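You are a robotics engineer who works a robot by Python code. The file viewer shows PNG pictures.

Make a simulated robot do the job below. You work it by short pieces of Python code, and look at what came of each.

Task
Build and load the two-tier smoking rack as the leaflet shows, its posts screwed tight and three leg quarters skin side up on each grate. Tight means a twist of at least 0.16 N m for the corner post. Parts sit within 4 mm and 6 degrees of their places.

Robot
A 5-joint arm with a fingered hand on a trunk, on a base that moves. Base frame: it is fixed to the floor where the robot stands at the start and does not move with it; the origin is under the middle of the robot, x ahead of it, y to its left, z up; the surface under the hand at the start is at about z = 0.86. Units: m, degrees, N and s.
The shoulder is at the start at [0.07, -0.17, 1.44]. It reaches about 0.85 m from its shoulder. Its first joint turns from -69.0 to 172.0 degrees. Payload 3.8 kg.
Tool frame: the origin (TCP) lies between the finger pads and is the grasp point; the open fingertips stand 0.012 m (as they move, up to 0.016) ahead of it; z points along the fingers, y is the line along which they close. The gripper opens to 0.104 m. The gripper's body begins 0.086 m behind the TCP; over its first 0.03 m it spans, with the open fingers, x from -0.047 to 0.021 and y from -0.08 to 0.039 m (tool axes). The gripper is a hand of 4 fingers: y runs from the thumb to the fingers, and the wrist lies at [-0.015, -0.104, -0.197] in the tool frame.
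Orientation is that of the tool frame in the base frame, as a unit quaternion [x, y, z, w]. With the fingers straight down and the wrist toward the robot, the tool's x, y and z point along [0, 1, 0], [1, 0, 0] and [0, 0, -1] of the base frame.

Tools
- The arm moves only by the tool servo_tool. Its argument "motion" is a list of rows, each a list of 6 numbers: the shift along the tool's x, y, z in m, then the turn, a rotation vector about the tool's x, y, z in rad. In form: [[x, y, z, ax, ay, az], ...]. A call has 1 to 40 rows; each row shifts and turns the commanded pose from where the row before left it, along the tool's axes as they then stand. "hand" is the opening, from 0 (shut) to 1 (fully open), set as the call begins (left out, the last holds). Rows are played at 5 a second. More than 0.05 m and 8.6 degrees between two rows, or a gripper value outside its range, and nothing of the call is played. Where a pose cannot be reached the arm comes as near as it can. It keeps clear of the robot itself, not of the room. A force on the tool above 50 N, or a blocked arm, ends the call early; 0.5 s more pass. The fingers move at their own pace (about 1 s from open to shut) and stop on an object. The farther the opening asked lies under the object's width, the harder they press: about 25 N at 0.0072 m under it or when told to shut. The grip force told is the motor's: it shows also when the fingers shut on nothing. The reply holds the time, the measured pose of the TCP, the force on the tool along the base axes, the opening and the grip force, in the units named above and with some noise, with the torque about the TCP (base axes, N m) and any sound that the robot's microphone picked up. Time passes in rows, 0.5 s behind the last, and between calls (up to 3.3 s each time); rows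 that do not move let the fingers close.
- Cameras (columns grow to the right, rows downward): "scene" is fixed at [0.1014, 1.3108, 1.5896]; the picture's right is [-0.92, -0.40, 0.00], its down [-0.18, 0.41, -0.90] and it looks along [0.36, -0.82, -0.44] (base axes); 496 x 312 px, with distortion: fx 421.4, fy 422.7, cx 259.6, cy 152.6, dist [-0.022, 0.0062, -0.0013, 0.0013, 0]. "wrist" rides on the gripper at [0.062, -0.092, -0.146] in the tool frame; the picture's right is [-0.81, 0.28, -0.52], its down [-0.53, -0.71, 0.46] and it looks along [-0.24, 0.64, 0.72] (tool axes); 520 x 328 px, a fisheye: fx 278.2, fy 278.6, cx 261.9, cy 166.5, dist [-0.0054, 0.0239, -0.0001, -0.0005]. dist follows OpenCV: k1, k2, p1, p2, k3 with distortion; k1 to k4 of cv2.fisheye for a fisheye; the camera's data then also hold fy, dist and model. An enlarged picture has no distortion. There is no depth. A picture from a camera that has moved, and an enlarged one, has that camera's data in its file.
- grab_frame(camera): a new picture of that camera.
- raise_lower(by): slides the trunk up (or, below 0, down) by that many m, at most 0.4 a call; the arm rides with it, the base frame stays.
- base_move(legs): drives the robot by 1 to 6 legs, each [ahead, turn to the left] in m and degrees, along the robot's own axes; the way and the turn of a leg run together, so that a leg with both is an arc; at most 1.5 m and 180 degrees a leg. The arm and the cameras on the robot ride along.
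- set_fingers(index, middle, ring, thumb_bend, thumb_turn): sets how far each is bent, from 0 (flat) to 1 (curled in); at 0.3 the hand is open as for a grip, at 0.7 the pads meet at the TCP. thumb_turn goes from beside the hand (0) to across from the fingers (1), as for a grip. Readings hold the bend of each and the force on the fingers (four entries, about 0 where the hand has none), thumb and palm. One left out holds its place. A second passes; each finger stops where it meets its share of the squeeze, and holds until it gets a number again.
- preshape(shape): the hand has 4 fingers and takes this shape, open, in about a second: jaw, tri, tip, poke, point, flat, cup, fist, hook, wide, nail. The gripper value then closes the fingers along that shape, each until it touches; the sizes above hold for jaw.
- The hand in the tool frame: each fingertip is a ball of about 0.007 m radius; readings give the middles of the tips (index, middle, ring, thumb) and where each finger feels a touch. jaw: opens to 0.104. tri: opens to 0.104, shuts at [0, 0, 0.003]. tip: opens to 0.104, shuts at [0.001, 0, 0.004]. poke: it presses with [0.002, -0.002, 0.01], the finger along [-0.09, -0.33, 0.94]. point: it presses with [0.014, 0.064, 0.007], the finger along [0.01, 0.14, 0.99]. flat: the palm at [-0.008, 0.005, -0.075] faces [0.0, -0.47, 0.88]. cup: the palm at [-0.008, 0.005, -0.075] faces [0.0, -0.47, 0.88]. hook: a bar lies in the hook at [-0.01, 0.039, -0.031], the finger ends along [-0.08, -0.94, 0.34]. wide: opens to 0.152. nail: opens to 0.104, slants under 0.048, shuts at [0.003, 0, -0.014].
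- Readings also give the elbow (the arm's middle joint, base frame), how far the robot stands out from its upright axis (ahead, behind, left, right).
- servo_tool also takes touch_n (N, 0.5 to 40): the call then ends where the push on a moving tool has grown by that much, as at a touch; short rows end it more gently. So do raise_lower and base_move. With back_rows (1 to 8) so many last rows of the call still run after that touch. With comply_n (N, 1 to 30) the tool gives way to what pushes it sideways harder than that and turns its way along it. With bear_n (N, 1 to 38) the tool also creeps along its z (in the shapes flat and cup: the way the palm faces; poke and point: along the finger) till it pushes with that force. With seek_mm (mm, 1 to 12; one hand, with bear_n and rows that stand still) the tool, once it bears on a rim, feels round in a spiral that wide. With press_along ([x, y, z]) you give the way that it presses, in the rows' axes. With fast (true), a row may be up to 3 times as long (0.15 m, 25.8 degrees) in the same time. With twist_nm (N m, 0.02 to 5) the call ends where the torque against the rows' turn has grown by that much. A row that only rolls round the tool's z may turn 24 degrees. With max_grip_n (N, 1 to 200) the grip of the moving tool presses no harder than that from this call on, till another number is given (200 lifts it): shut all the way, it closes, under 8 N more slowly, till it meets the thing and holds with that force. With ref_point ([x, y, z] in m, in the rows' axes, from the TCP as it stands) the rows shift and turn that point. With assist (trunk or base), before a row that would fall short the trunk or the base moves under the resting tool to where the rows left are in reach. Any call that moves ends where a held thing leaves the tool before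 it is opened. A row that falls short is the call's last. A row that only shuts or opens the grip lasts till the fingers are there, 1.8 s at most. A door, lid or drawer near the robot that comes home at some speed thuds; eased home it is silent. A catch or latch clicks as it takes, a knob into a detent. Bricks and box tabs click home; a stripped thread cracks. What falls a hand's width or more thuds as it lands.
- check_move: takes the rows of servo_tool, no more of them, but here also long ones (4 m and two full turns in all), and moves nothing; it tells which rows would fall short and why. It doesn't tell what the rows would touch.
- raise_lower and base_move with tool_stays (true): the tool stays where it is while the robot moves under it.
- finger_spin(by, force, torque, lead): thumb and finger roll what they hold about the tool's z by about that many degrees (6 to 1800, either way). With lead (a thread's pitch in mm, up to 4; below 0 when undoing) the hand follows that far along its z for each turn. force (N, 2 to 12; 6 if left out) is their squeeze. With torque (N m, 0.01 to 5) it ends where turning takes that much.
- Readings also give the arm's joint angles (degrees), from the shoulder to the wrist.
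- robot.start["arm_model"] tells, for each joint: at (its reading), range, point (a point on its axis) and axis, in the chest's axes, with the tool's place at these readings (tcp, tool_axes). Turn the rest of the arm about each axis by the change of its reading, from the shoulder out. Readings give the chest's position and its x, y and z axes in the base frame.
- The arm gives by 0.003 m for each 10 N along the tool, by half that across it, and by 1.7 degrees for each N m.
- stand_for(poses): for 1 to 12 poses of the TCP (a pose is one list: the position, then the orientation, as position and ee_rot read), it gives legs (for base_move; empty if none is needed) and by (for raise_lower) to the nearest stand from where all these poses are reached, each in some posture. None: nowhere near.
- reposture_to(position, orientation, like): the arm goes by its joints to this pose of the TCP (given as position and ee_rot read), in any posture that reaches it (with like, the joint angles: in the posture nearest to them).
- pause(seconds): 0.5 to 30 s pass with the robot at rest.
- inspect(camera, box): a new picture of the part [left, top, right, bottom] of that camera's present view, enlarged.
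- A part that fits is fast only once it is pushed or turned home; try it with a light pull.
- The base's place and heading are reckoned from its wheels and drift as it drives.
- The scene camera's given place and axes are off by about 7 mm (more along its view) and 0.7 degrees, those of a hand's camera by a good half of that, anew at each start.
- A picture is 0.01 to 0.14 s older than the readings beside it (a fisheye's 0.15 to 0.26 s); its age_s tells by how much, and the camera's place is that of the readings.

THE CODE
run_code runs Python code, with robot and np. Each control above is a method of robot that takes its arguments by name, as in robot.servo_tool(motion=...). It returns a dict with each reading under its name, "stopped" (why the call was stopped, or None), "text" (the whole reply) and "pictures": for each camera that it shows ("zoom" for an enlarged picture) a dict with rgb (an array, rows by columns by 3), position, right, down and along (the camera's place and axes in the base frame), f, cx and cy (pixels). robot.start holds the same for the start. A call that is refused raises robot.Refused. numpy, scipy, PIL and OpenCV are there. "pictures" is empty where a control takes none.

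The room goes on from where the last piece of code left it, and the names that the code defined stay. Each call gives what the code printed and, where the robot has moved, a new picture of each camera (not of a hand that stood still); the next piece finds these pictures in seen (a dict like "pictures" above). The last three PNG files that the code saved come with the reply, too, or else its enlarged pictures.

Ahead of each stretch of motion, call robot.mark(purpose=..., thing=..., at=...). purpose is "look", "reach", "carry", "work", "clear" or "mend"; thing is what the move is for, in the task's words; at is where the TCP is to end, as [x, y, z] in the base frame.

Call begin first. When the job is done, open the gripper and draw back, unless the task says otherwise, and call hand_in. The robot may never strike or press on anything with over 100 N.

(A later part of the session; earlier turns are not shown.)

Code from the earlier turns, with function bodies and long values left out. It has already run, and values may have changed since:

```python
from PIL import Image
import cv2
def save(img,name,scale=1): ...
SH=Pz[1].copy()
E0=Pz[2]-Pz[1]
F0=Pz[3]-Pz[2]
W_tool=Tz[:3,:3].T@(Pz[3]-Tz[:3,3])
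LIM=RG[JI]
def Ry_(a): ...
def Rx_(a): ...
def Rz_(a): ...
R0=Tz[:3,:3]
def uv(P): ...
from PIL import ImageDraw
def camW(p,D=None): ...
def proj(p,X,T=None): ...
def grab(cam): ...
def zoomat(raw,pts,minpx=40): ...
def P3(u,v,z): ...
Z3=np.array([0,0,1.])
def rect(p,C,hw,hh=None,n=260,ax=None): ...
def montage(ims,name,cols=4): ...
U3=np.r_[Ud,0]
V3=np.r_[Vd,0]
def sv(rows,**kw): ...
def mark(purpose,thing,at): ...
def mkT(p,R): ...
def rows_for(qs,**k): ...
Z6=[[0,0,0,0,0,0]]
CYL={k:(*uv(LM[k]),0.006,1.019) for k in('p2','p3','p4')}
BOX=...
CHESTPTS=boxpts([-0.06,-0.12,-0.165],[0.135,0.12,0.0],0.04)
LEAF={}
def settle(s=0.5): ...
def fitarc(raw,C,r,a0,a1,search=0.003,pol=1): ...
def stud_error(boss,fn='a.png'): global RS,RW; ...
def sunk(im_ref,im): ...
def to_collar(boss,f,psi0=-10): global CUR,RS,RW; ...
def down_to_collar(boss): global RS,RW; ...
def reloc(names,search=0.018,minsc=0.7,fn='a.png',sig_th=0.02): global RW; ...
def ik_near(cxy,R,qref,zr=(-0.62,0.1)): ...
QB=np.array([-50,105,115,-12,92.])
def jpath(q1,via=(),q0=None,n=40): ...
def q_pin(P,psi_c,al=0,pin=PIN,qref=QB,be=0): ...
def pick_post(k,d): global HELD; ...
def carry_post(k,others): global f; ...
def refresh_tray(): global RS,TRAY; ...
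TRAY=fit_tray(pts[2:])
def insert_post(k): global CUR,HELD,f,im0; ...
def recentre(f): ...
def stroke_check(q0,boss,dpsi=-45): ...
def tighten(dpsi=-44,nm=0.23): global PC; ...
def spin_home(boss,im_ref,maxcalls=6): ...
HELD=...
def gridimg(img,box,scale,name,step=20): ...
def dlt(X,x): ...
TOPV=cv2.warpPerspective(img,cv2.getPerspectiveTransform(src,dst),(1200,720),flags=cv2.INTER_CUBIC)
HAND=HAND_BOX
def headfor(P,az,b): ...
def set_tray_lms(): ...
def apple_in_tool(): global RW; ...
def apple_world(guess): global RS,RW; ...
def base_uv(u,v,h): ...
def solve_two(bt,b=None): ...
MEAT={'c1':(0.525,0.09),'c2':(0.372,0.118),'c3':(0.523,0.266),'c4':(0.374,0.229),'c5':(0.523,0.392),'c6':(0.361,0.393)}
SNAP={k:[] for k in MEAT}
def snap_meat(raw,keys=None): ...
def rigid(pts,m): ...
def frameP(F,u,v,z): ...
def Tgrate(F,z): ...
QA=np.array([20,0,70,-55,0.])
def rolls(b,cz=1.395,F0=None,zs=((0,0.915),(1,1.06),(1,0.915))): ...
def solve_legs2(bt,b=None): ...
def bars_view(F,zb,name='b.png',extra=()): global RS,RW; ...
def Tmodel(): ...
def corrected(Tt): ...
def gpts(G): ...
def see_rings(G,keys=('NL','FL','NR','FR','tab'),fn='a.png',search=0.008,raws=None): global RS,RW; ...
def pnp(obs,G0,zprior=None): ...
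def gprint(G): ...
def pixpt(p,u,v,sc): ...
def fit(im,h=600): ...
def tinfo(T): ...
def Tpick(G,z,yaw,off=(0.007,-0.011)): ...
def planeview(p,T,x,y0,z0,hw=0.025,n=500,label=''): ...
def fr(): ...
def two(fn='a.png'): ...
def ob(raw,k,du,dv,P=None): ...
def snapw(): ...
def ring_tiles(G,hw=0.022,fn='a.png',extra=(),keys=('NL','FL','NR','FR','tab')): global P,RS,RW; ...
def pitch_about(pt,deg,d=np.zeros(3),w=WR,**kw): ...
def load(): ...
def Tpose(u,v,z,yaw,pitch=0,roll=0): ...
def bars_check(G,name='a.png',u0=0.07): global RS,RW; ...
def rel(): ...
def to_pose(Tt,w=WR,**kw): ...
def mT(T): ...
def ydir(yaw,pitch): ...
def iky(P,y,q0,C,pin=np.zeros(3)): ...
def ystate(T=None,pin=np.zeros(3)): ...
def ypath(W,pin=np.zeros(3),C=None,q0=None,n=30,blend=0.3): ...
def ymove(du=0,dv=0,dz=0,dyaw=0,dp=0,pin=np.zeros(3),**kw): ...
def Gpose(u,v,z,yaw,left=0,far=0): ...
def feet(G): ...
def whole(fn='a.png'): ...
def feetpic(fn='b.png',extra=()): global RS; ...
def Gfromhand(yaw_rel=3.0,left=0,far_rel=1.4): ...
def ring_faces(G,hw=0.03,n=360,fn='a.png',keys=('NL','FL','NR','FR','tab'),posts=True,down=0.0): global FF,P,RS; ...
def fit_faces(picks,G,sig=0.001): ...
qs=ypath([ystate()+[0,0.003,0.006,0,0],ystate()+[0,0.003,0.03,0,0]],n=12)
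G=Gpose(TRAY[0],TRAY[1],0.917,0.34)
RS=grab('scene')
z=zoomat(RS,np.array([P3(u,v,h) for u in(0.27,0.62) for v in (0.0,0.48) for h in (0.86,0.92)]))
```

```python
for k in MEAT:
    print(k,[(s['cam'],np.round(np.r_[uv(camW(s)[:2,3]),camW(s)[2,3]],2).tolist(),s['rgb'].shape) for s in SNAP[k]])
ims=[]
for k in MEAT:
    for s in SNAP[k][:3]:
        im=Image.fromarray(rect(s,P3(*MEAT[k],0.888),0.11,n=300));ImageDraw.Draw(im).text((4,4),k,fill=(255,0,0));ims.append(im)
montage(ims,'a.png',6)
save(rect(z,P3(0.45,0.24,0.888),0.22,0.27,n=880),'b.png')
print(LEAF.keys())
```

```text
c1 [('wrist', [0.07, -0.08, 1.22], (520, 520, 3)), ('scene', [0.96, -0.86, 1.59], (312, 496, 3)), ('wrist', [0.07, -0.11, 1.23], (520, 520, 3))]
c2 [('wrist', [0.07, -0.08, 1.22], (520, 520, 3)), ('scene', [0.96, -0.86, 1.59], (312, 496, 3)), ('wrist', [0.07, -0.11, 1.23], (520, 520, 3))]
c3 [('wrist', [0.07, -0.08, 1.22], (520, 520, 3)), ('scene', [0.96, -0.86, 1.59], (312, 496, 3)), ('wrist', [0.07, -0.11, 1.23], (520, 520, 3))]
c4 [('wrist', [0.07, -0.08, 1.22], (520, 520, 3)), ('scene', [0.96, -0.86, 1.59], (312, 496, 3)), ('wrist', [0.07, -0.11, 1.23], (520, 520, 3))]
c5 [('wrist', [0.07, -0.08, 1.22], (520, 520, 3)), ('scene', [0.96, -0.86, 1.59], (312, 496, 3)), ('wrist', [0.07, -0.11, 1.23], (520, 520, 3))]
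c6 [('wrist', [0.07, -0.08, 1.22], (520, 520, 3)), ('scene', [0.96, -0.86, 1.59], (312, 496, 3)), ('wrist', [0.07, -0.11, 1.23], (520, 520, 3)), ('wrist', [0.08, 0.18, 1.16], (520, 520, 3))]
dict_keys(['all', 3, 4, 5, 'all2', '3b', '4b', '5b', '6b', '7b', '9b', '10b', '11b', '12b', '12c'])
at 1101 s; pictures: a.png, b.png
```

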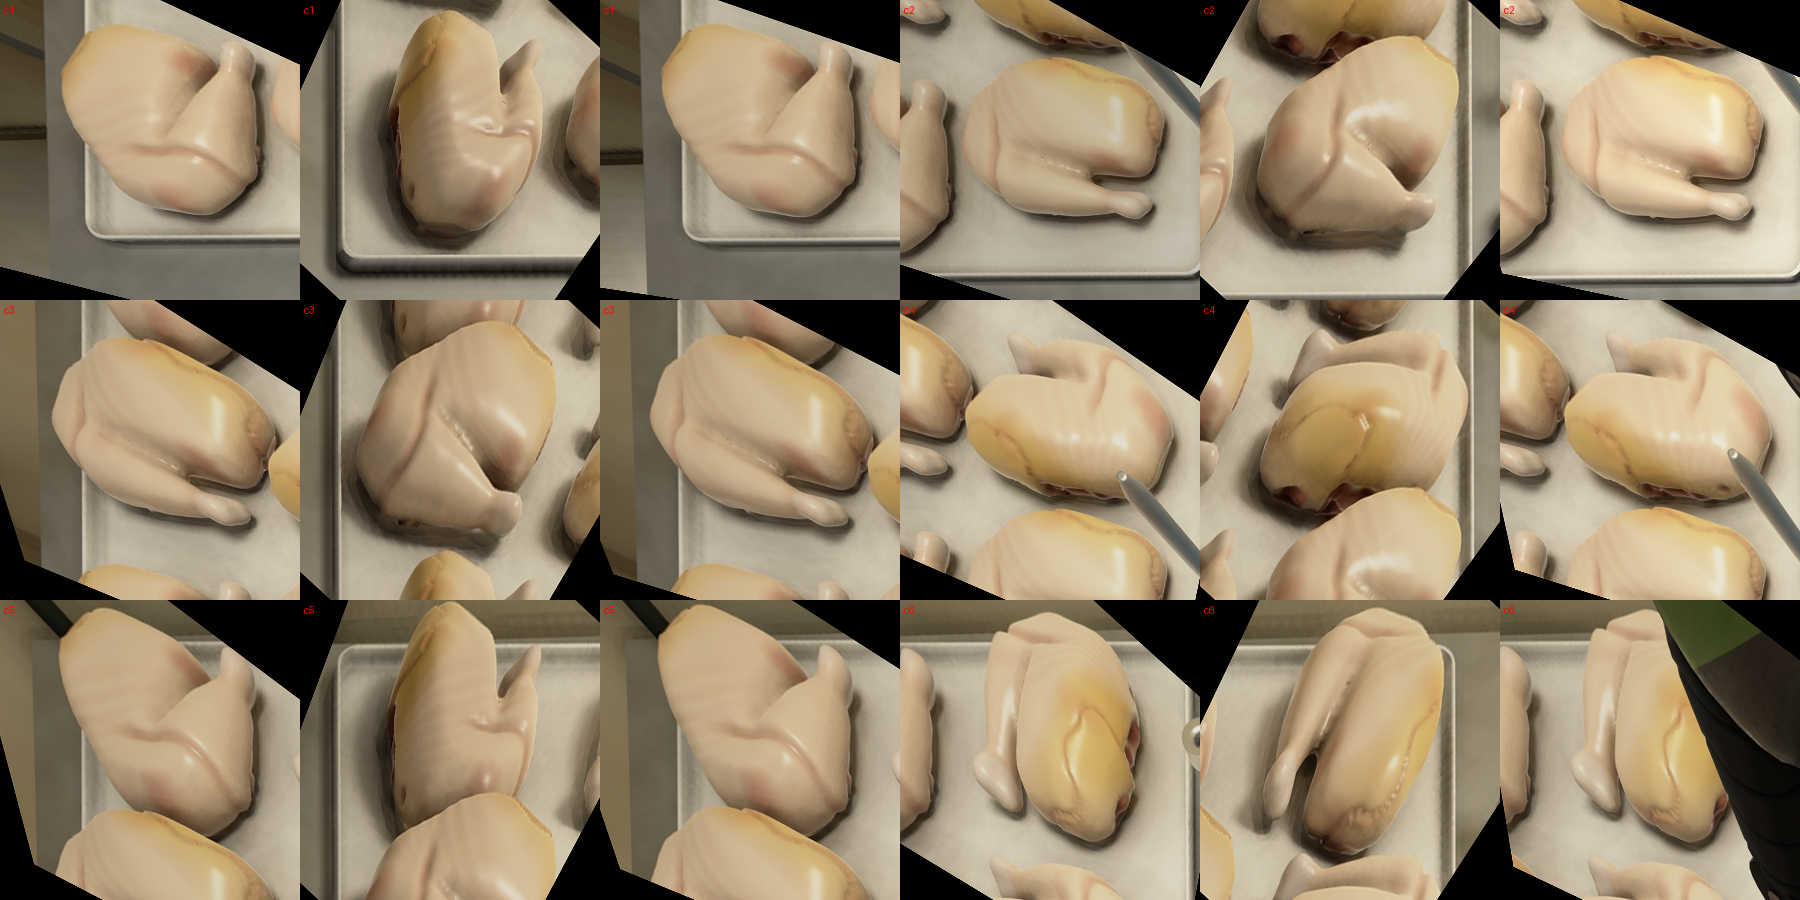

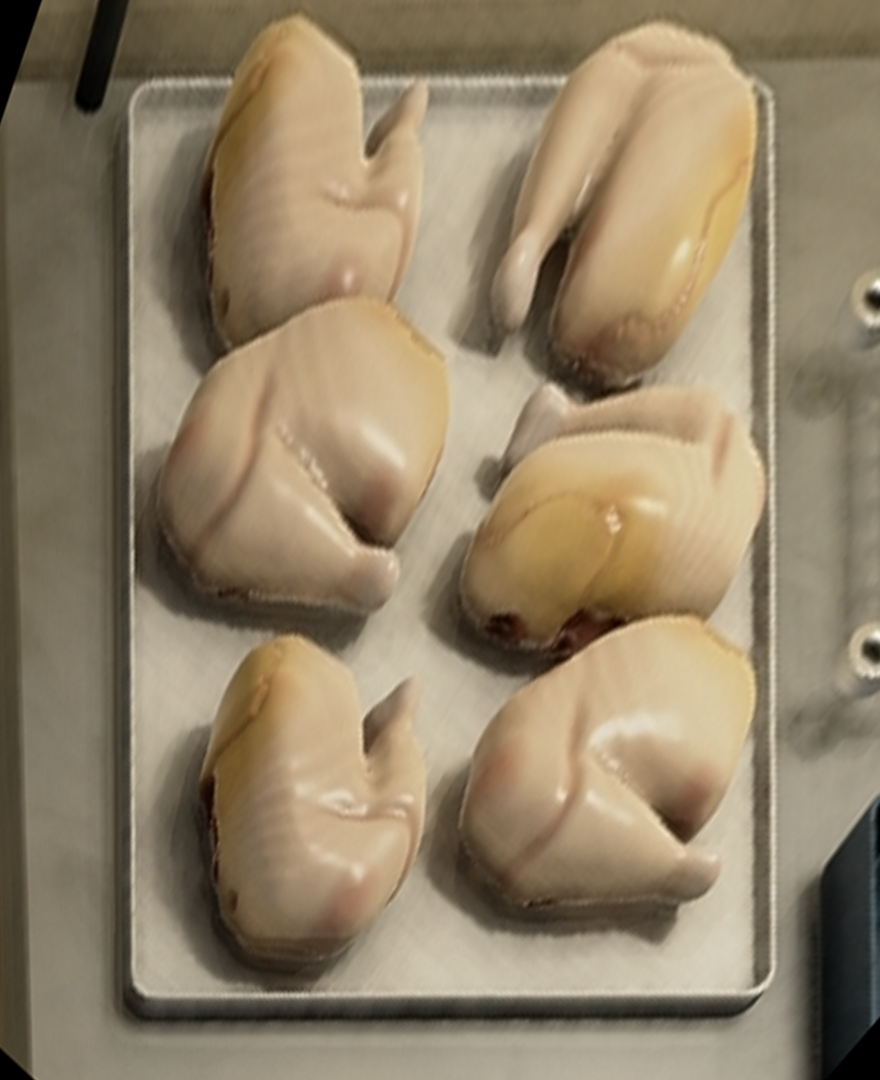

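```python
save(LEAF['all2']['rgb'],'a.png',2.5)
montage([fit(LEAF[k]['rgb'],520) for k in ['5b','6b','7b','9b','10b','11b']],'b.png',3)
print(robot.start['arm_model'])
print(CYL,BOX,HAND,HELD)
```

```text
{'at': [-53.0, 67.19, 0.0, 127.65, 0.0, -37.65, 67.2], 'range': [[-66.0, 170.0], [-23.0, 147.0], [0.0, 0.0], [2.0, 144.0], [0.0, 0.0], [-115.0, 115.0], [-172.0, 172.0]], 'point': [[0.07, -0.1001, 0.0001], [0.07, -0.1692, 0.0001], [0.0385, -0.2631, -0.0236], [-0.0173, -0.4822, -0.1027], [0.0467, -0.4528, -0.1671], [0.175, -0.3443, -0.2615], [0.2081, -0.3443, -0.3054]], 'axis': [[0.0, -1.0, 0.0003], [-0.6018, 0.0002, 0.7986], [0.0, 0.0, 0.0], [0.7362, -0.3875, 0.5549], [0.0, 0.0, 0.0], [0.7362, -0.3875, 0.5549], [0.6018, -0.0002, -0.7986]], 'slides': [False, False, False, False, False, False, False], 'tcp': [0.2795, -0.3293, -0.4588], 'tool_axes': [[0.0001, 1.0, -0.0002], [1.0, -0.0001, 0.0], [0.0, -0.0002, -1.0]]}
{'sp1': (np.float64(-0.3405722106499854), np.float64(0.014988766420787336), 0.011, 0.964), 'sp2': (np.float64(-0.4007179534777147), np.float64(0.015723301107452875), 0.011, 0.964), 'sp3': (np.float64(-0.4605632498332363), np.float64(0.016454166567587192), 0.011, 0.964), 'sp4': (np.float64(-0.5205587694248618), np.float64(0.0171868666409871), 0.011, 0.964), 'th1': (np.float64(-0.381662810184983), np.float64(-0.05012833276644486), 0.021, 0.898), 'th2': (np.float64(-0.48057599212613433), np.float64(-0.04890392964625722), 0.021, 0.898), 'PFL': (np.float64(0.21227869365189653), np.float64(0.08718853444129171), 0.006, 1.031), 'PNL': (np.float64(0.21228246793266184), np.float64(-0.0890411302174226), 0.006, 1.031), 'PNR': (np.float64(-0.2079613765109343), np.float64(-0.08680981279903213), 0.006, 1.031), 'tab': (np.float64(0.01771325256551563), np.float64(0.15443319766750266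), 0.02, 0.919), 'PFR': (np.float64(-0.20692884708888729), np.float64(0.08918715843340864), 0.006, 1.031), 'apR': (np.float64(-0.08894636456606379), np.float64(0.001380480844807751), 0.028, 0.881), 'apL': (np.float64(0.09115368511195164), np.float64(-0.0007688639388271128), 0.028, 0.881)} {'grates': (-0.2, 0.25, 0.13, 0.38, 0.899), 'meat': (0.28, 0.62, 0.01, 0.48, 0.935), 'leaflet': (-0.65, -0.225, 0.285, 0.45, 1.16), 'wall': (-2, 2, 0.53, 1, 3), 'tray': (-0.24, 0.24, -0.115, 0.115, 0.889), 'board': (-0.56, -0.305, -0.082, 0.106, 0.883), 'table': (-0.66, 0.64, -0.14, 0.53, 0.864)} [[-0.047  -0.068  -0.129 ]
 [-0.047  -0.068  -0.1134]
 [-0.047  -0.068  -0.0979]
 ...
 [ 0.085  -0.07   -0.155 ]
 [ 0.085  -0.07   -0.14  ]
 [ 0.085  -0.07   -0.125 ]] []
at 1101 s; pictures: a.png, b.png
```

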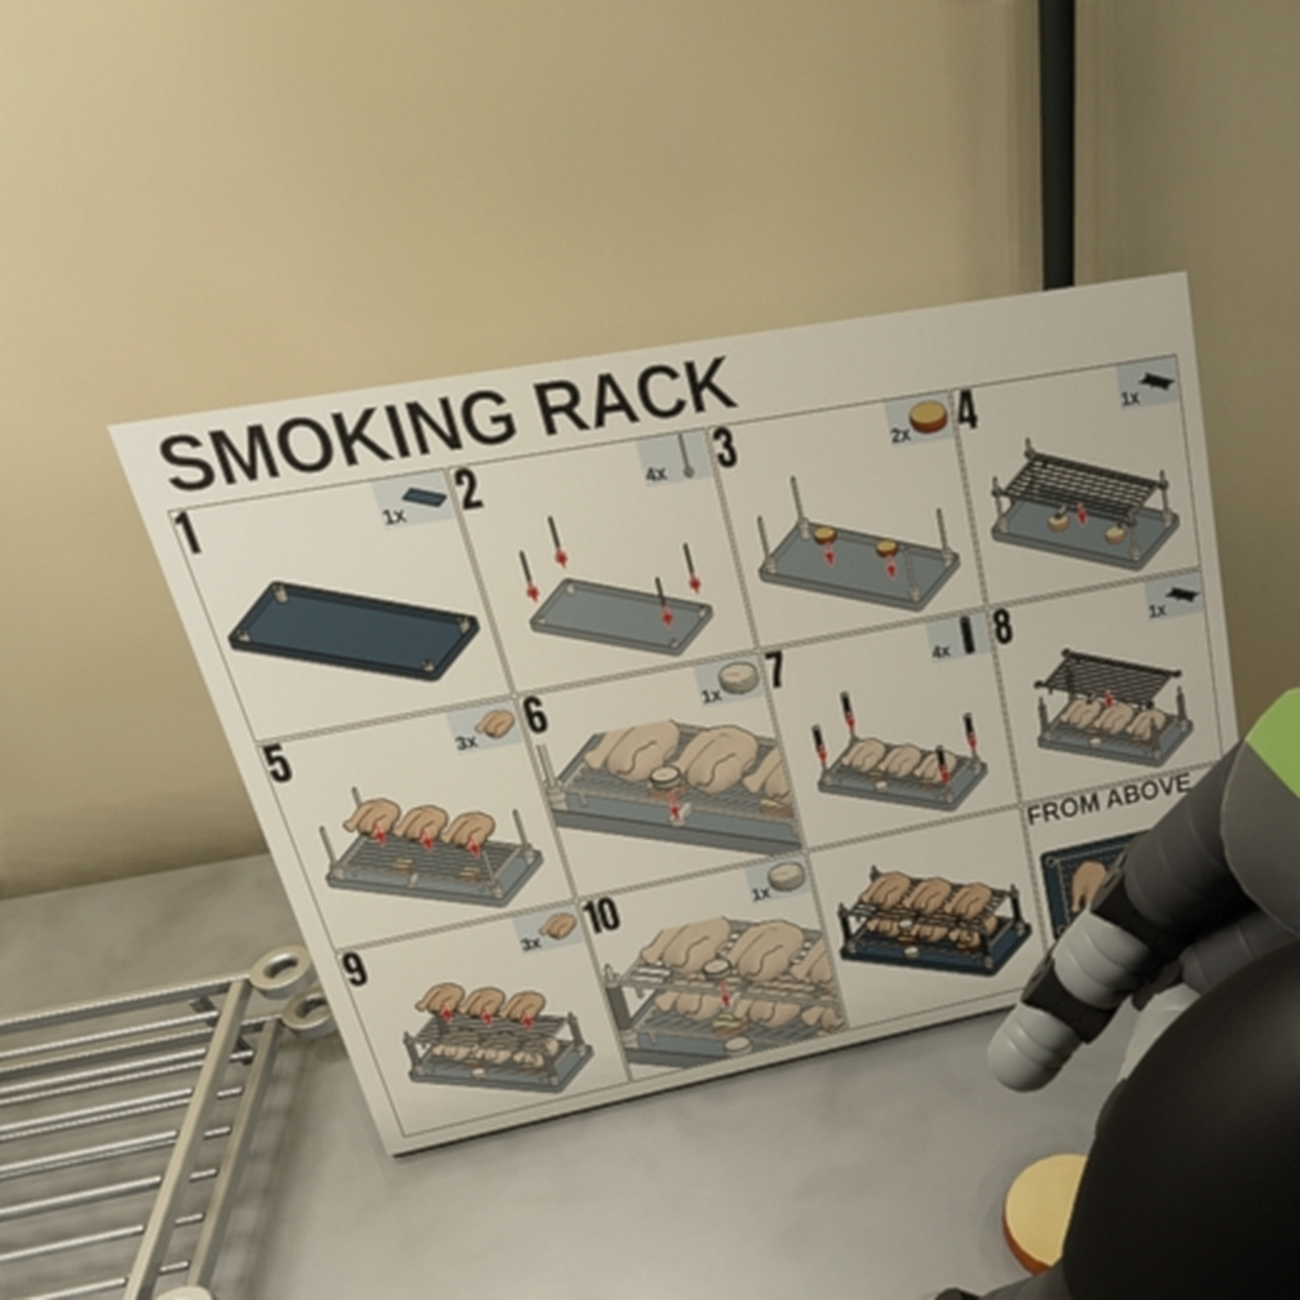

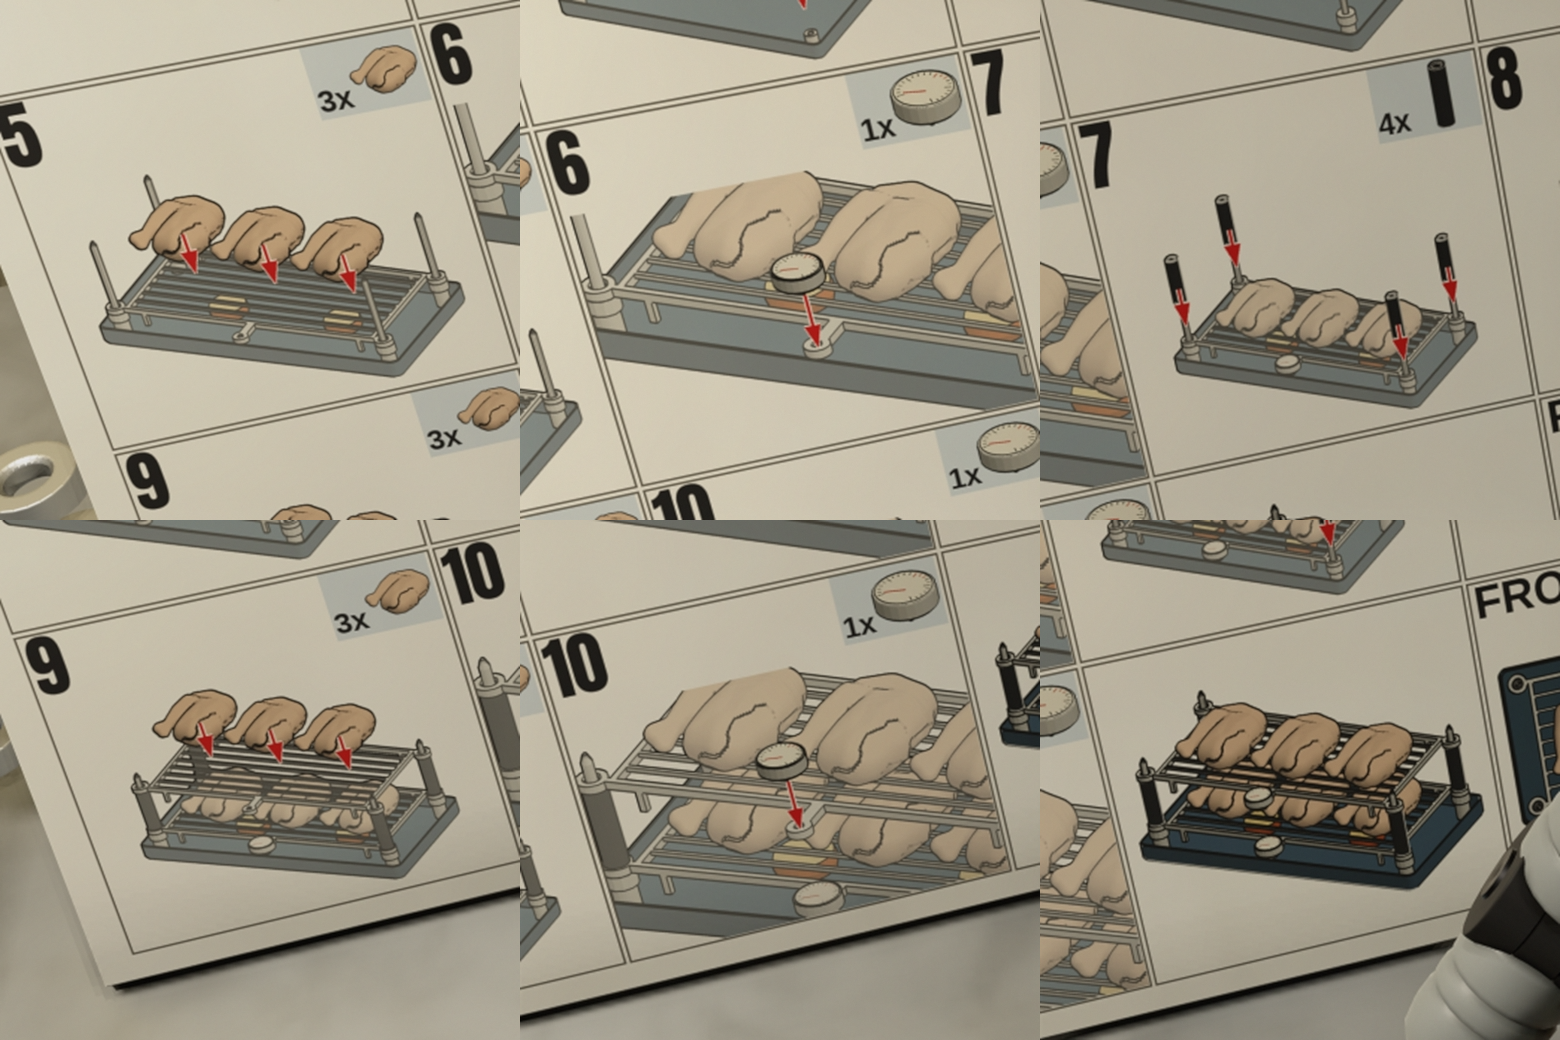

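```python
from scipy import ndimage as ndi
def meatmask(rgb,thr=None,ret=False):
    a=cv2.GaussianBlur(rgb.astype(np.float32),(0,0),1.0)+1
    s=(a[...,0]-a[...,1])/(a[...,0]+a[...,1])
    if ret: return s
    m=s>thr;m=ndi.binary_opening(m,iterations=1);lab,n=ndi.label(m)
    for i in range(1,n+1):
        if (lab==i).sum()<600: m[lab==i]=False
    h=ndi.binary_fill_holes(m)&~m;lab,n=ndi.label(h)
    for i in range(1,n+1):
        if (lab==i).sum()<2500 and rgb[lab==i].mean()>185: m[lab==i]=True
    return m
ims=[]
for k in ['c1','c2','c5','c6']:
    for s in SNAP[k][1:3]:
        v=meatmask(s['rgb'],ret=True);g=np.clip(v/0.14*255,0,255).astype(np.uint8)
        ims.append(fit(cv2.applyColorMap(g,cv2.COLORMAP_JET)[...,::-1],300))
montage(ims,'a.png',4)
```

```text
at 1101 s; pictures: a.png
```

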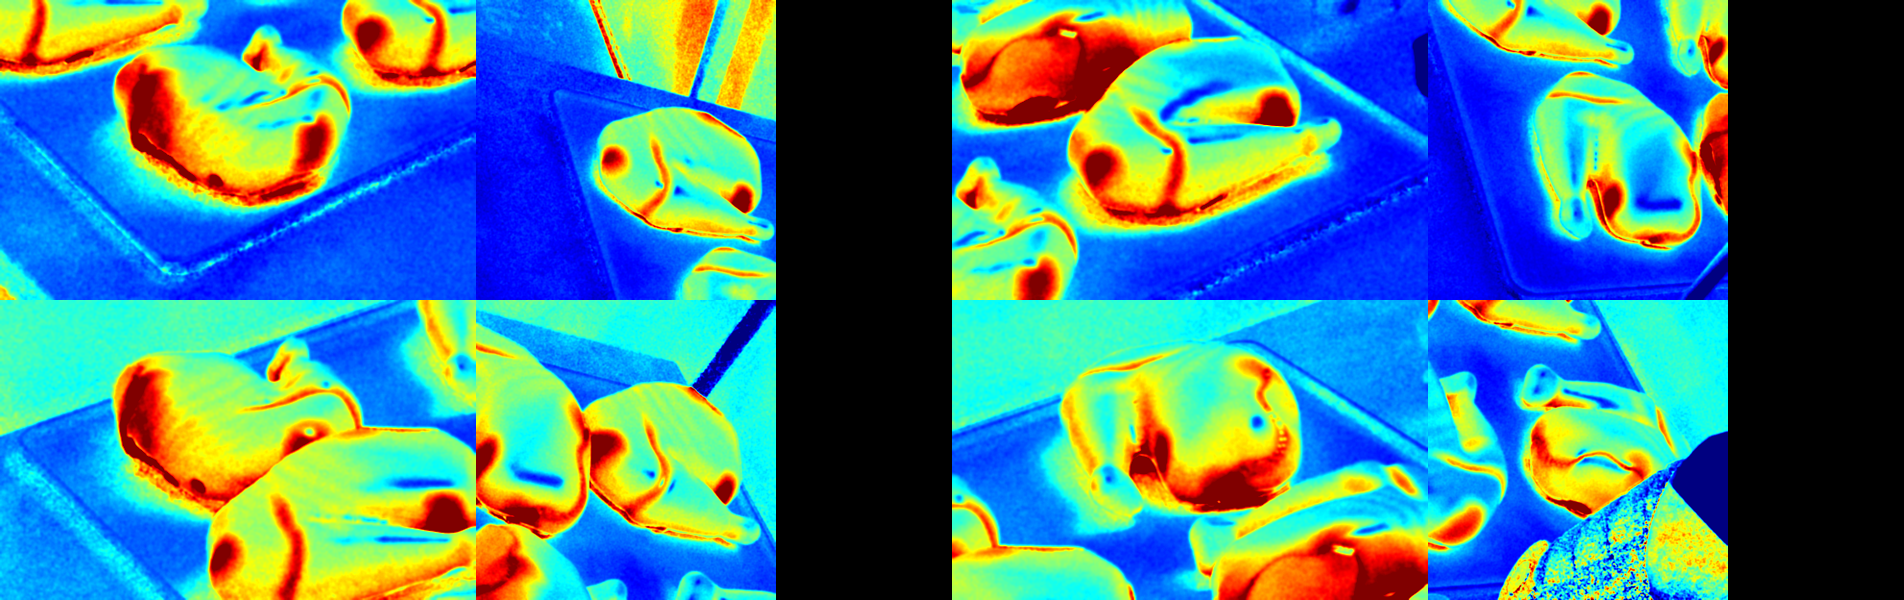

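```python
def mscore(rgb):
    a=cv2.GaussianBlur(rgb.astype(np.float32),(0,0),1.0)
    return a[...,0]-a[...,1]+0.04*(a[...,0]-150)
def meatmask(rgb,thr=20):
    m=mscore(rgb)>thr;m=ndi.binary_opening(m,iterations=1);lab,n=ndi.label(m)
    for i in range(1,n+1):
        if (lab==i).sum()<600: m[lab==i]=False
    h=ndi.binary_fill_holes(m)&~m;lab,n=ndi.label(h)
    for i in range(1,n+1):
        if (lab==i).sum()<3500 and rgb[lab==i].mean()>180: m[lab==i]=True
    return m
def edge(rgb,m,col=(0,0,255)):
    o=np.array(rgb).astype(np.uint8).copy();o[m&~ndi.binary_erosion(m)]=col;return o
ims=[]
for k in MEAT:
    s=SNAP[k][1];ims.append(Image.fromarray(edge(s['rgb'],meatmask(s['rgb'],19))))
montage(ims,'a.png',3)
ims=[]
for k in MEAT:
    s=SNAP[k][0];ims.append(Image.fromarray(edge(s['rgb'],meatmask(s['rgb'],19))))
montage(ims,'b.png',3)
```

```text
at 1101 s; pictures: a.png, b.png
```

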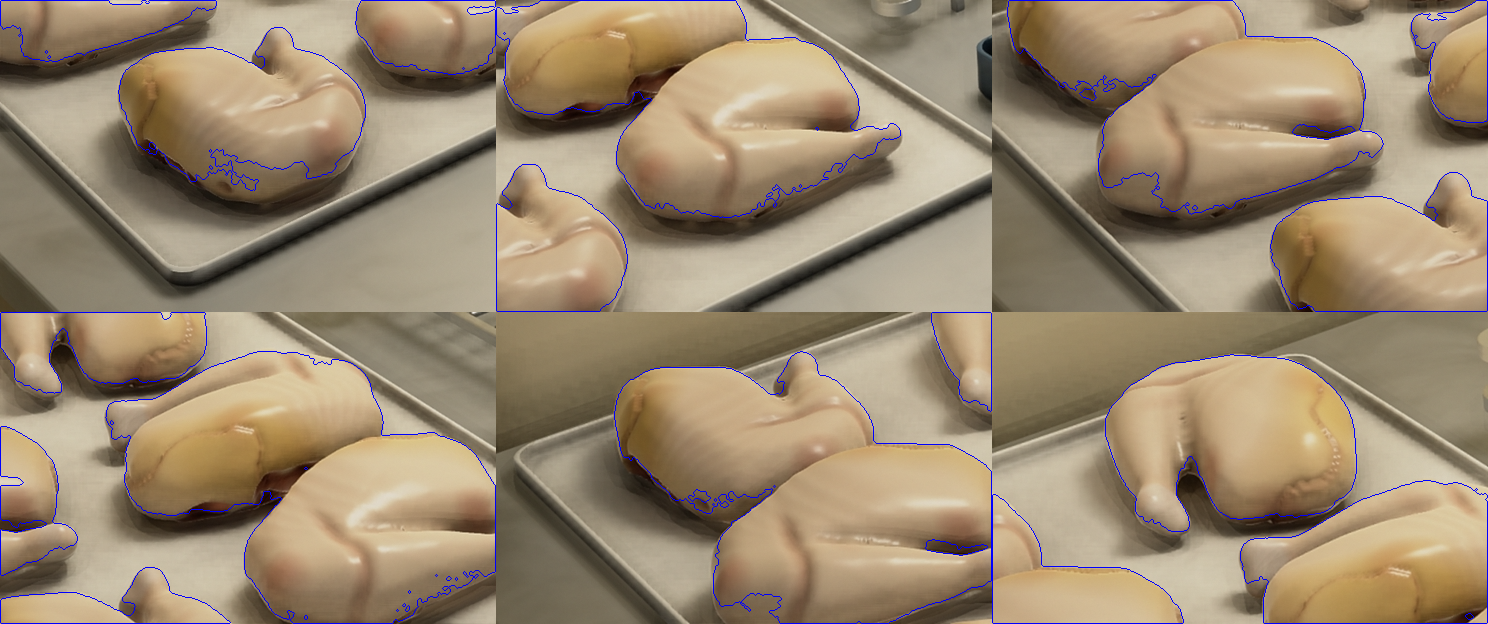

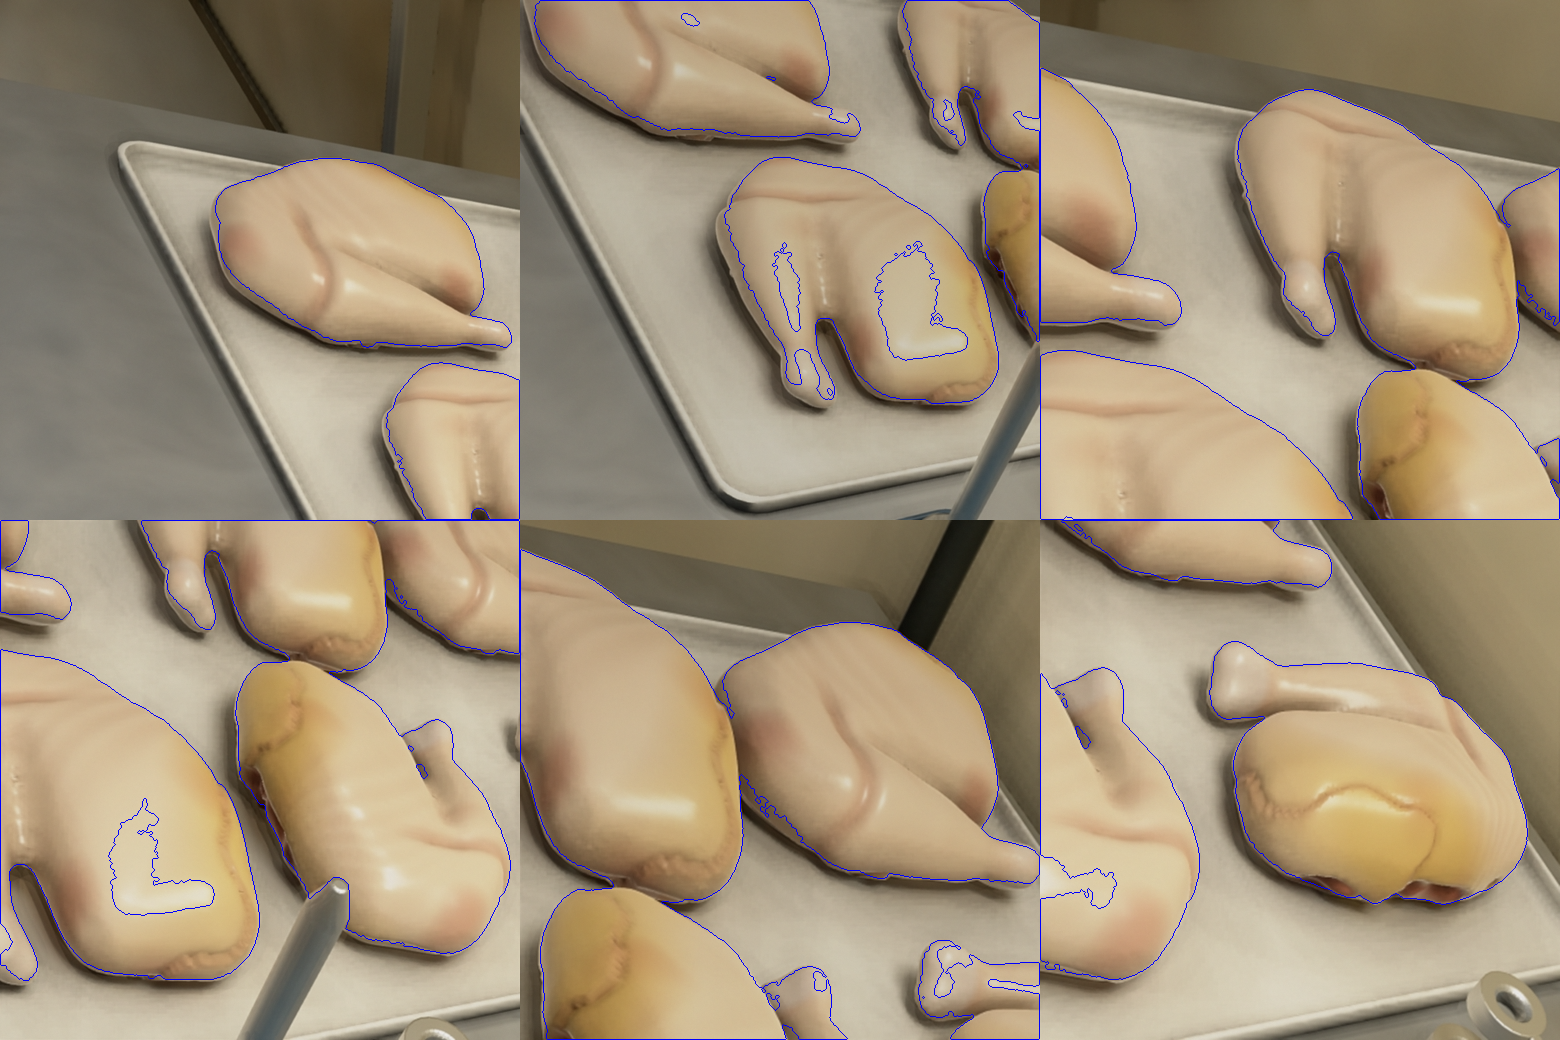

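```python
from scipy.optimize import minimize
A_=cv2.GaussianBlur(TOPV.astype(np.float32),(0,0),1)
mt=(A_[...,0]>85)&(A_[...,0]-A_[...,1]>10);mt=ndi.binary_opening(mt,iterations=5);mt=ndi.binary_closing(mt,iterations=9);lab,n=ndi.label(ndi.binary_fill_holes(mt))
for i in range(1,n+1):
    ys,xs=np.nonzero(lab==i)
    if len(xs)>5000: print(i,xs.min(),xs.max(),ys.min(),ys.max(),xs.mean(),ys.mean())
save(edge(TOPV,mt)[130:520,140:1060],'a.png',1.5)
```

```text
1 170 431 163 490 314.4165134880024 325.7152036034246
2 468 728 164 491 611.9337638130742 326.3692251364665
3 757 1026 165 492 905.4153264415197 327.1308200392736
at 1101 s; pictures: a.png
```

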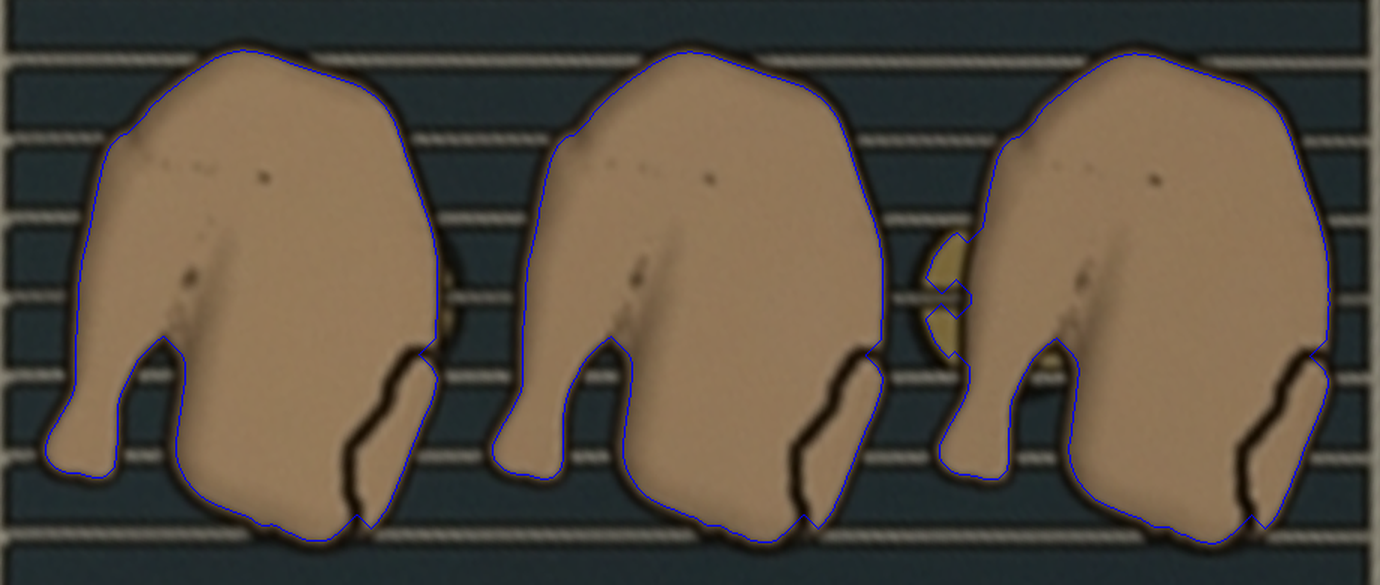

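```python
m2=(lab==2);m2c=ndi.binary_closing(m2[:, :],iterations=14);m2[330:,640:]=m2c[330:,640:];
sdT=(ndi.distance_transform_edt(m2)-ndi.distance_transform_edt(~m2))/2400+0.0008
def sd_top(P): return ndi.map_coordinates(sdT,[328.5-P[:,1]*2400,598.2+P[:,0]*2400],order=1,mode='nearest')
def Lpose(u,v,yaw,z=0.863,rx=0,ry=0):
    R=np.c_[-U3,V3,Z3]@Rz_(np.radians(yaw))@Rx_(np.radians(rx))@Ry_(np.radians(ry));return mkT(P3(u,v,z),R)
def mkview(s,thr=19):
    rgb=s['rgb'];a=cv2.GaussianBlur(rgb.astype(np.float32),(0,0),1.0)+1;m=meatmask(rgb,thr)
    ratio=(a[...,0]-a[...,1])/(a[...,0]+a[...,1]);m=m|((ratio>0.075)&ndi.binary_dilation(m,iterations=25))
    m=ndi.binary_closing(np.pad(m,4,mode='edge'),iterations=2)[4:-4,4:-4]
    h=ndi.binary_fill_holes(m)&~m;lb,n=ndi.label(h)
    for i in range(1,n+1):
        if rgb[lb==i].mean()>175 and mscore(rgb)[lb==i].mean()>10: m[lb==i]=True
    return dict(s=s,T=camW(s),m=m,sd=(ndi.distance_transform_edt(m)-ndi.distance_transform_edt(~m)).astype(np.float32))
def sd_view(v,Pw):
    c=(Pw-v['T'][:3,3])@v['T'][:3,:3];s=v['s'];x=c[:,0]/c[:,2]*s['f']+s['cx'];y=c[:,1]/c[:,2]*s.get('fy',s['f'])+s['cy']
    return ndi.map_coordinates(v['sd'],[y,x],order=1,mode='constant',cval=99)*c[:,2]/s['f']
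VW={k:[mkview(s) for s in SNAP[k][:2]] for k in MEAT}
VW['c4'][0]['m'][355:,240:350]=True;m=VW['c4'][0]['m'];VW['c4'][0]['sd']=(ndi.distance_transform_edt(m)-ndi.distance_transform_edt(~m)).astype(np.float32)
g=np.mgrid[-0.06:0.0601:0.0025,-0.075:0.0751:0.0025,0.001:0.07:0.0025];Pv=g.reshape(3,-1).T;st=sd_top(Pv);Pv=Pv[st>-0.003];st=st[st>-0.003]
LP={'c1':[0.525,0.09,178],'c2':[0.372,0.118,88],'c3':[0.523,0.266,78],'c4':[0.374,0.229,-95],'c5':[0.523,0.392,178],'c6':[0.361,0.393,0]}
def sd_leg(k,p,P):
    T=Lpose(*p);Pw=P@T[:3,:3].T+T[:3,3];return np.min([sd_view(v,Pw) for v in VW[k]],0)
import time;t0=time.time()
SDk={k:sd_leg(k,LP[k],Pv) for k in MEAT}
for it,soft in enumerate([0.002,0.0015,0.001,0.001]):
    for k in MEAT:
        oth=np.min([st]+([SDk[j] for j in MEAT if j!=k] if it else [0.045-Pv[:,2],Pv[:,2]-0.012]),0);sel=oth>-0.003
        f=lambda p:-np.sum(1/(1+np.exp(-np.minimum(oth[sel],sd_leg(k,p*[.001,.001,1],Pv[sel]))/soft)))
        x0=np.array(LP[k])/[.001,.001,1];r=minimize(f,x0,method='Nelder-Mead',options=dict(initial_simplex=x0+np.vstack([np.zeros(3),np.eye(3)*3]),xatol=0.1,fatol=0.5))
        LP[k]=r.x*[.001,.001,1];SDk[k]=sd_leg(k,LP[k],Pv)
    print(it,{k:np.round(v,4).tolist() for k,v in LP.items()},-r.fun*0.25**3,time.time()-t0)
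```

```text
0 {'c1': [0.5068, 0.1142, 190.3334], 'c2': [0.3641, 0.1214, 92.5812], 'c3': [0.5158, 0.275, 83.2718], 'c4': [0.3619, 0.2506, -102.3014], 'c5': [0.5084, 0.4062, 187.5271], 'c6': [0.3586, 0.4091, -10.3282]} 323.311081919713 8.881633281707764
1 {'c1': [0.5084, 0.1148, 189.1171], 'c2': [0.3636, 0.1231, 92.2891], 'c3': [0.5134, 0.2747, 86.7153], 'c4': [0.3614, 0.2534, -97.6044], 'c5': [0.5087, 0.409, 184.645], 'c6': [0.3581, 0.4112, -7.1968]} 433.7667992001237 15.978869199752808
2 {'c1': [0.5085, 0.1151, 188.2627], 'c2': [0.3627, 0.1231, 92.7973], 'c3': [0.5138, 0.2751, 87.0015], 'c4': [0.3613, 0.2543, -96.472], 'c5': [0.5086, 0.4093, 184.4682], 'c6': [0.3582, 0.4116, -6.6567]} 436.2273932009871 23.581807374954224
3 {'c1': [0.5083, 0.1154, 188.2983], 'c2': [0.3628, 0.1231, 92.6881], 'c3': [0.5142, 0.2753, 86.637], 'c4': [0.3613, 0.2546, -96.1816], 'c5': [0.5085, 0.4094, 184.4046], 'c6': [0.3583, 0.4118, -6.5491]} 436.3470062964461 29.475425481796265
at 1101 s; pictures: none, as the robot has not moved
```

```python
def build_hull(res=0.001):
    g=np.mgrid[-0.06:0.0601:res,-0.075:0.0751:res,0.0:0.07:res];P=g.reshape(3,-1).T;s=sd_top(P);sel=s>-0.004
    A=np.array([sd_view(v,P[sel]@Lpose(*LP[k])[:3,:3].T+Lpose(*LP[k])[:3,3]) for k in MEAT for v in VW[k]]);A.sort(0)
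    s[sel]=np.minimum(s[sel],0.5*(A[0]+np.minimum(A[1],A[0]+0.002)))
    return g,s.reshape(g.shape[1:])
HG,HS=build_hull();H=HS>0
surf=H&~ndi.binary_erosion(H);LEGP=HG[:,surf].T;print(LEGP.min(0),LEGP.max(0),H.sum()/1000,'com',HG[:,H].mean(1))
def legmask(s,T,P=None):
    P=LEGP if P is None else P;px=proj(s,P@T[:3,:3].T+T[:3,3]);Hh,Ww=s['rgb'].shape[:2];m=np.zeros((Hh+40,Ww+40),bool);p=np.round(px).astype(int)+20;ok=(p[:,0]>=0)&(p[:,0]<Ww+40)&(p[:,1]>=0)&(p[:,1]<Hh+40);m[p[ok,1],p[ok,0]]=True
    return ndi.binary_closing(m,np.ones((3,3)),iterations=3)[20:-20,20:-20]
ims=[Image.fromarray(edge(SNAP[k][j]['rgb'],legmask(SNAP[k][j],Lpose(*LP[k])))).resize((330,330) if j==0 else (330,208)) for j in(0,1) for k in MEAT]
montage(ims,'a.png',6)
ims=[]
for zz in (3,8,14,20,28,36,44,50):
    im=np.zeros((151,121,3),np.uint8);im[H.any(2).T[::-1]]=60;im[H[:,:,zz].T[::-1]]=(220,170,140);im=Image.fromarray(im).resize((242,302),0);ImageDraw.Draw(im).text((2,2),'z%d'%zz);ims.append(im)
for yy in (-50,-30,-15,0,15,30,45,60):
    im=np.zeros((70,121,3),np.uint8);im[H[:,yy+75,:].T[::-1]]=(220,170,140);im=Image.fromarray(im).resize((242,140),0);ImageDraw.Draw(im).text((2,2),'y%d'%yy);ims.append(im)
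montage(ims,'b.png',8)
```

```text
[-0.054 -0.068  0.   ] [0.054 0.069 0.063] 446.868 com [0.0076 0.0018 0.0236]
at 1101 s; pictures: a.png, b.png
```

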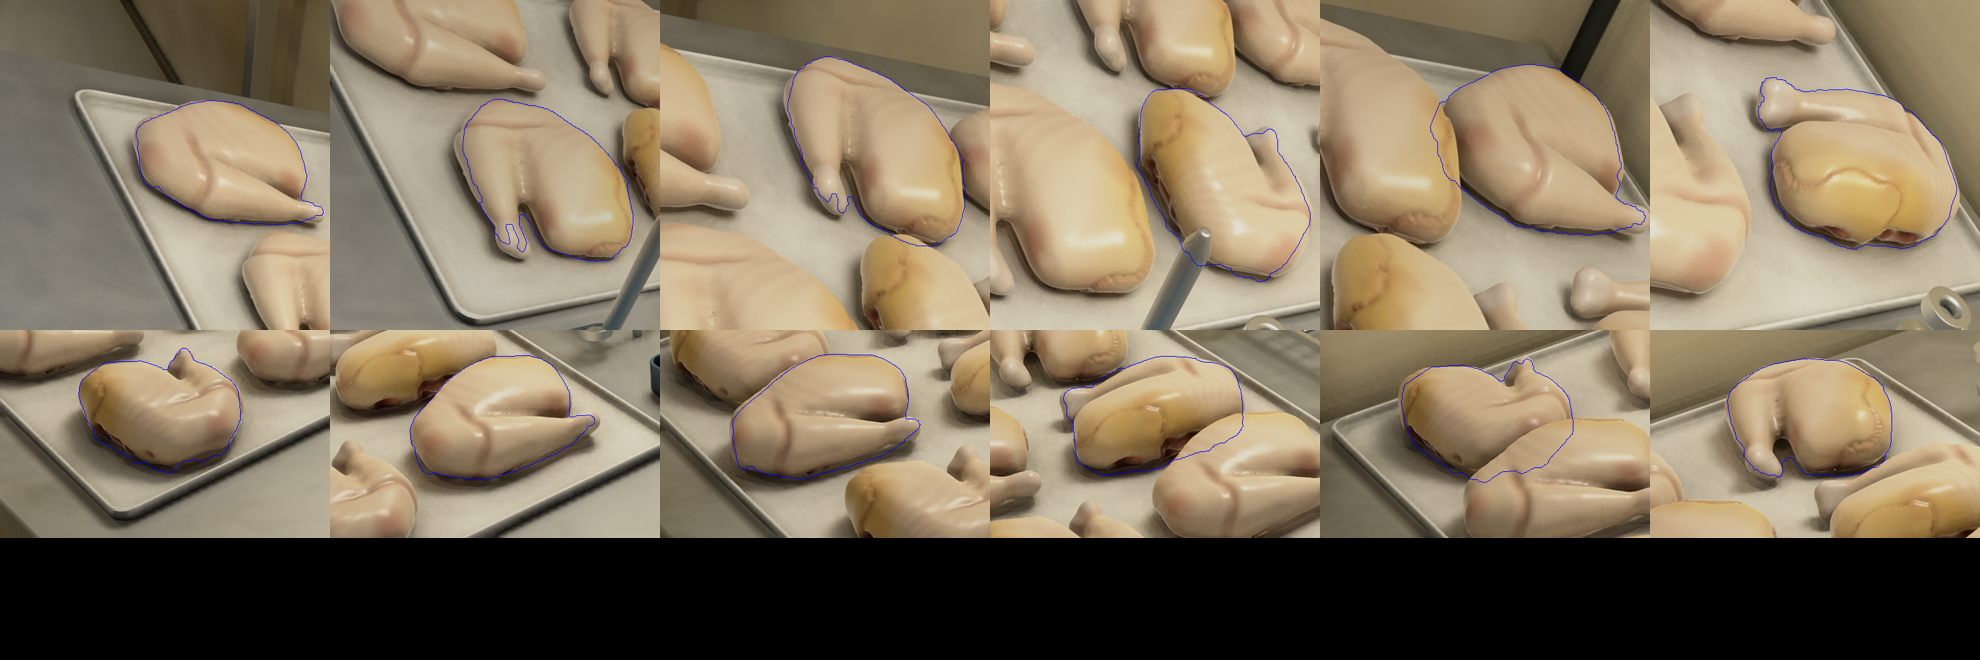

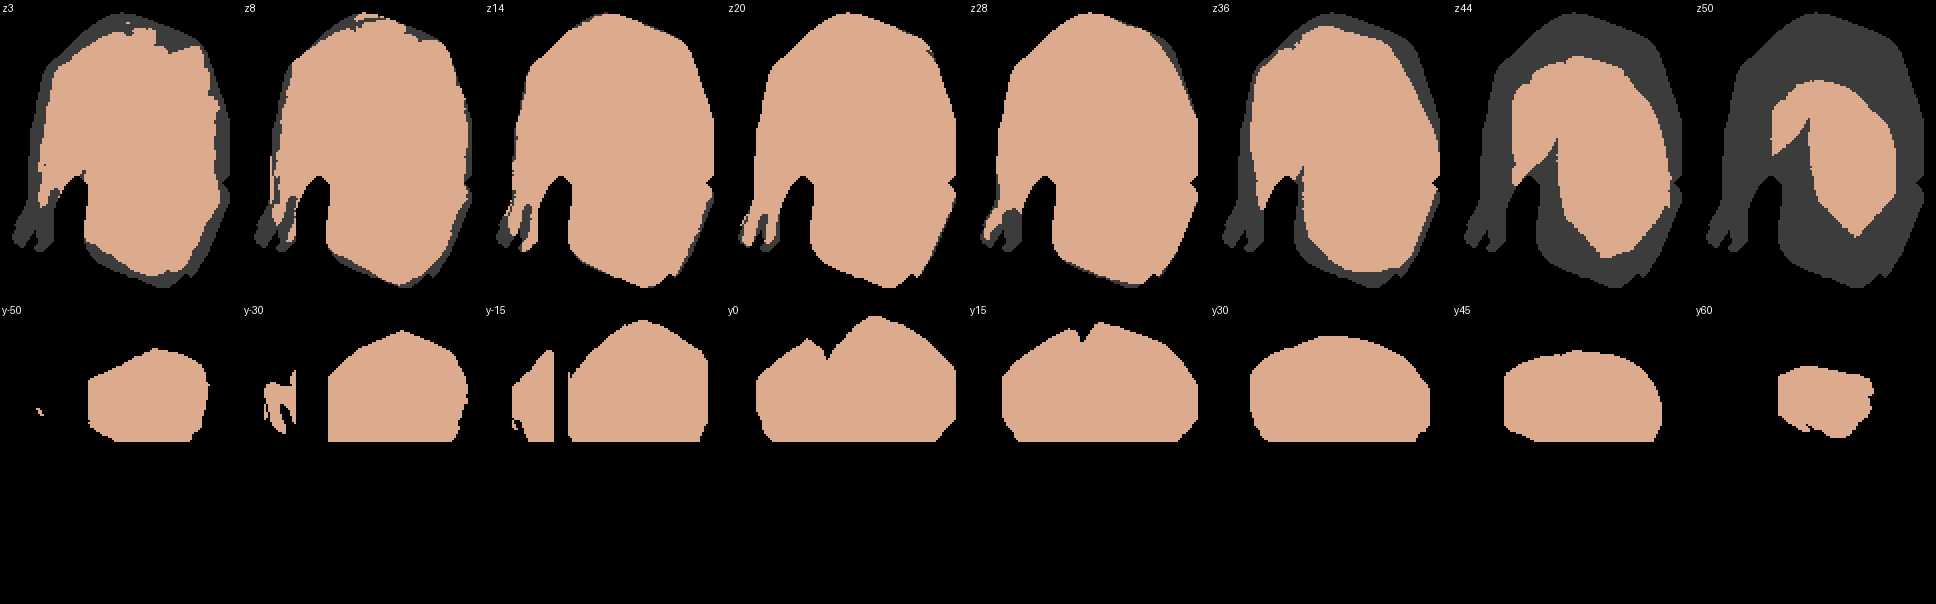

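```python
print(LIM,SH,E0,F0,W_tool,R0,CHESTPTS.min(0),CHESTPTS.max(0),HAND.shape,QA,QB)
save(RS['rgb'],'a.png',2.5)
```

```text
[[ -66.  170.]
 [ -23.  147.]
 [   2.  144.]
 [-115.  115.]
 [-172.  172.]] [ 0.07   -0.1692  0.0001] [ 0.0296 -0.0001 -0.3395] [-0.0297 -0.0001 -0.2834] [-0.015  -0.1045 -0.1973] [[-0.      0.7986 -0.6018]
 [ 1.     -0.0002 -0.0003]
 [-0.0003 -0.6018 -0.7986]] [-0.06  -0.12  -0.165] [0.135 0.12  0.   ] (364, 3) [ 20.   0.  70. -55.   0.] [-50. 105. 115. -12.  92.]
at 1101 s; pictures: a.png
```

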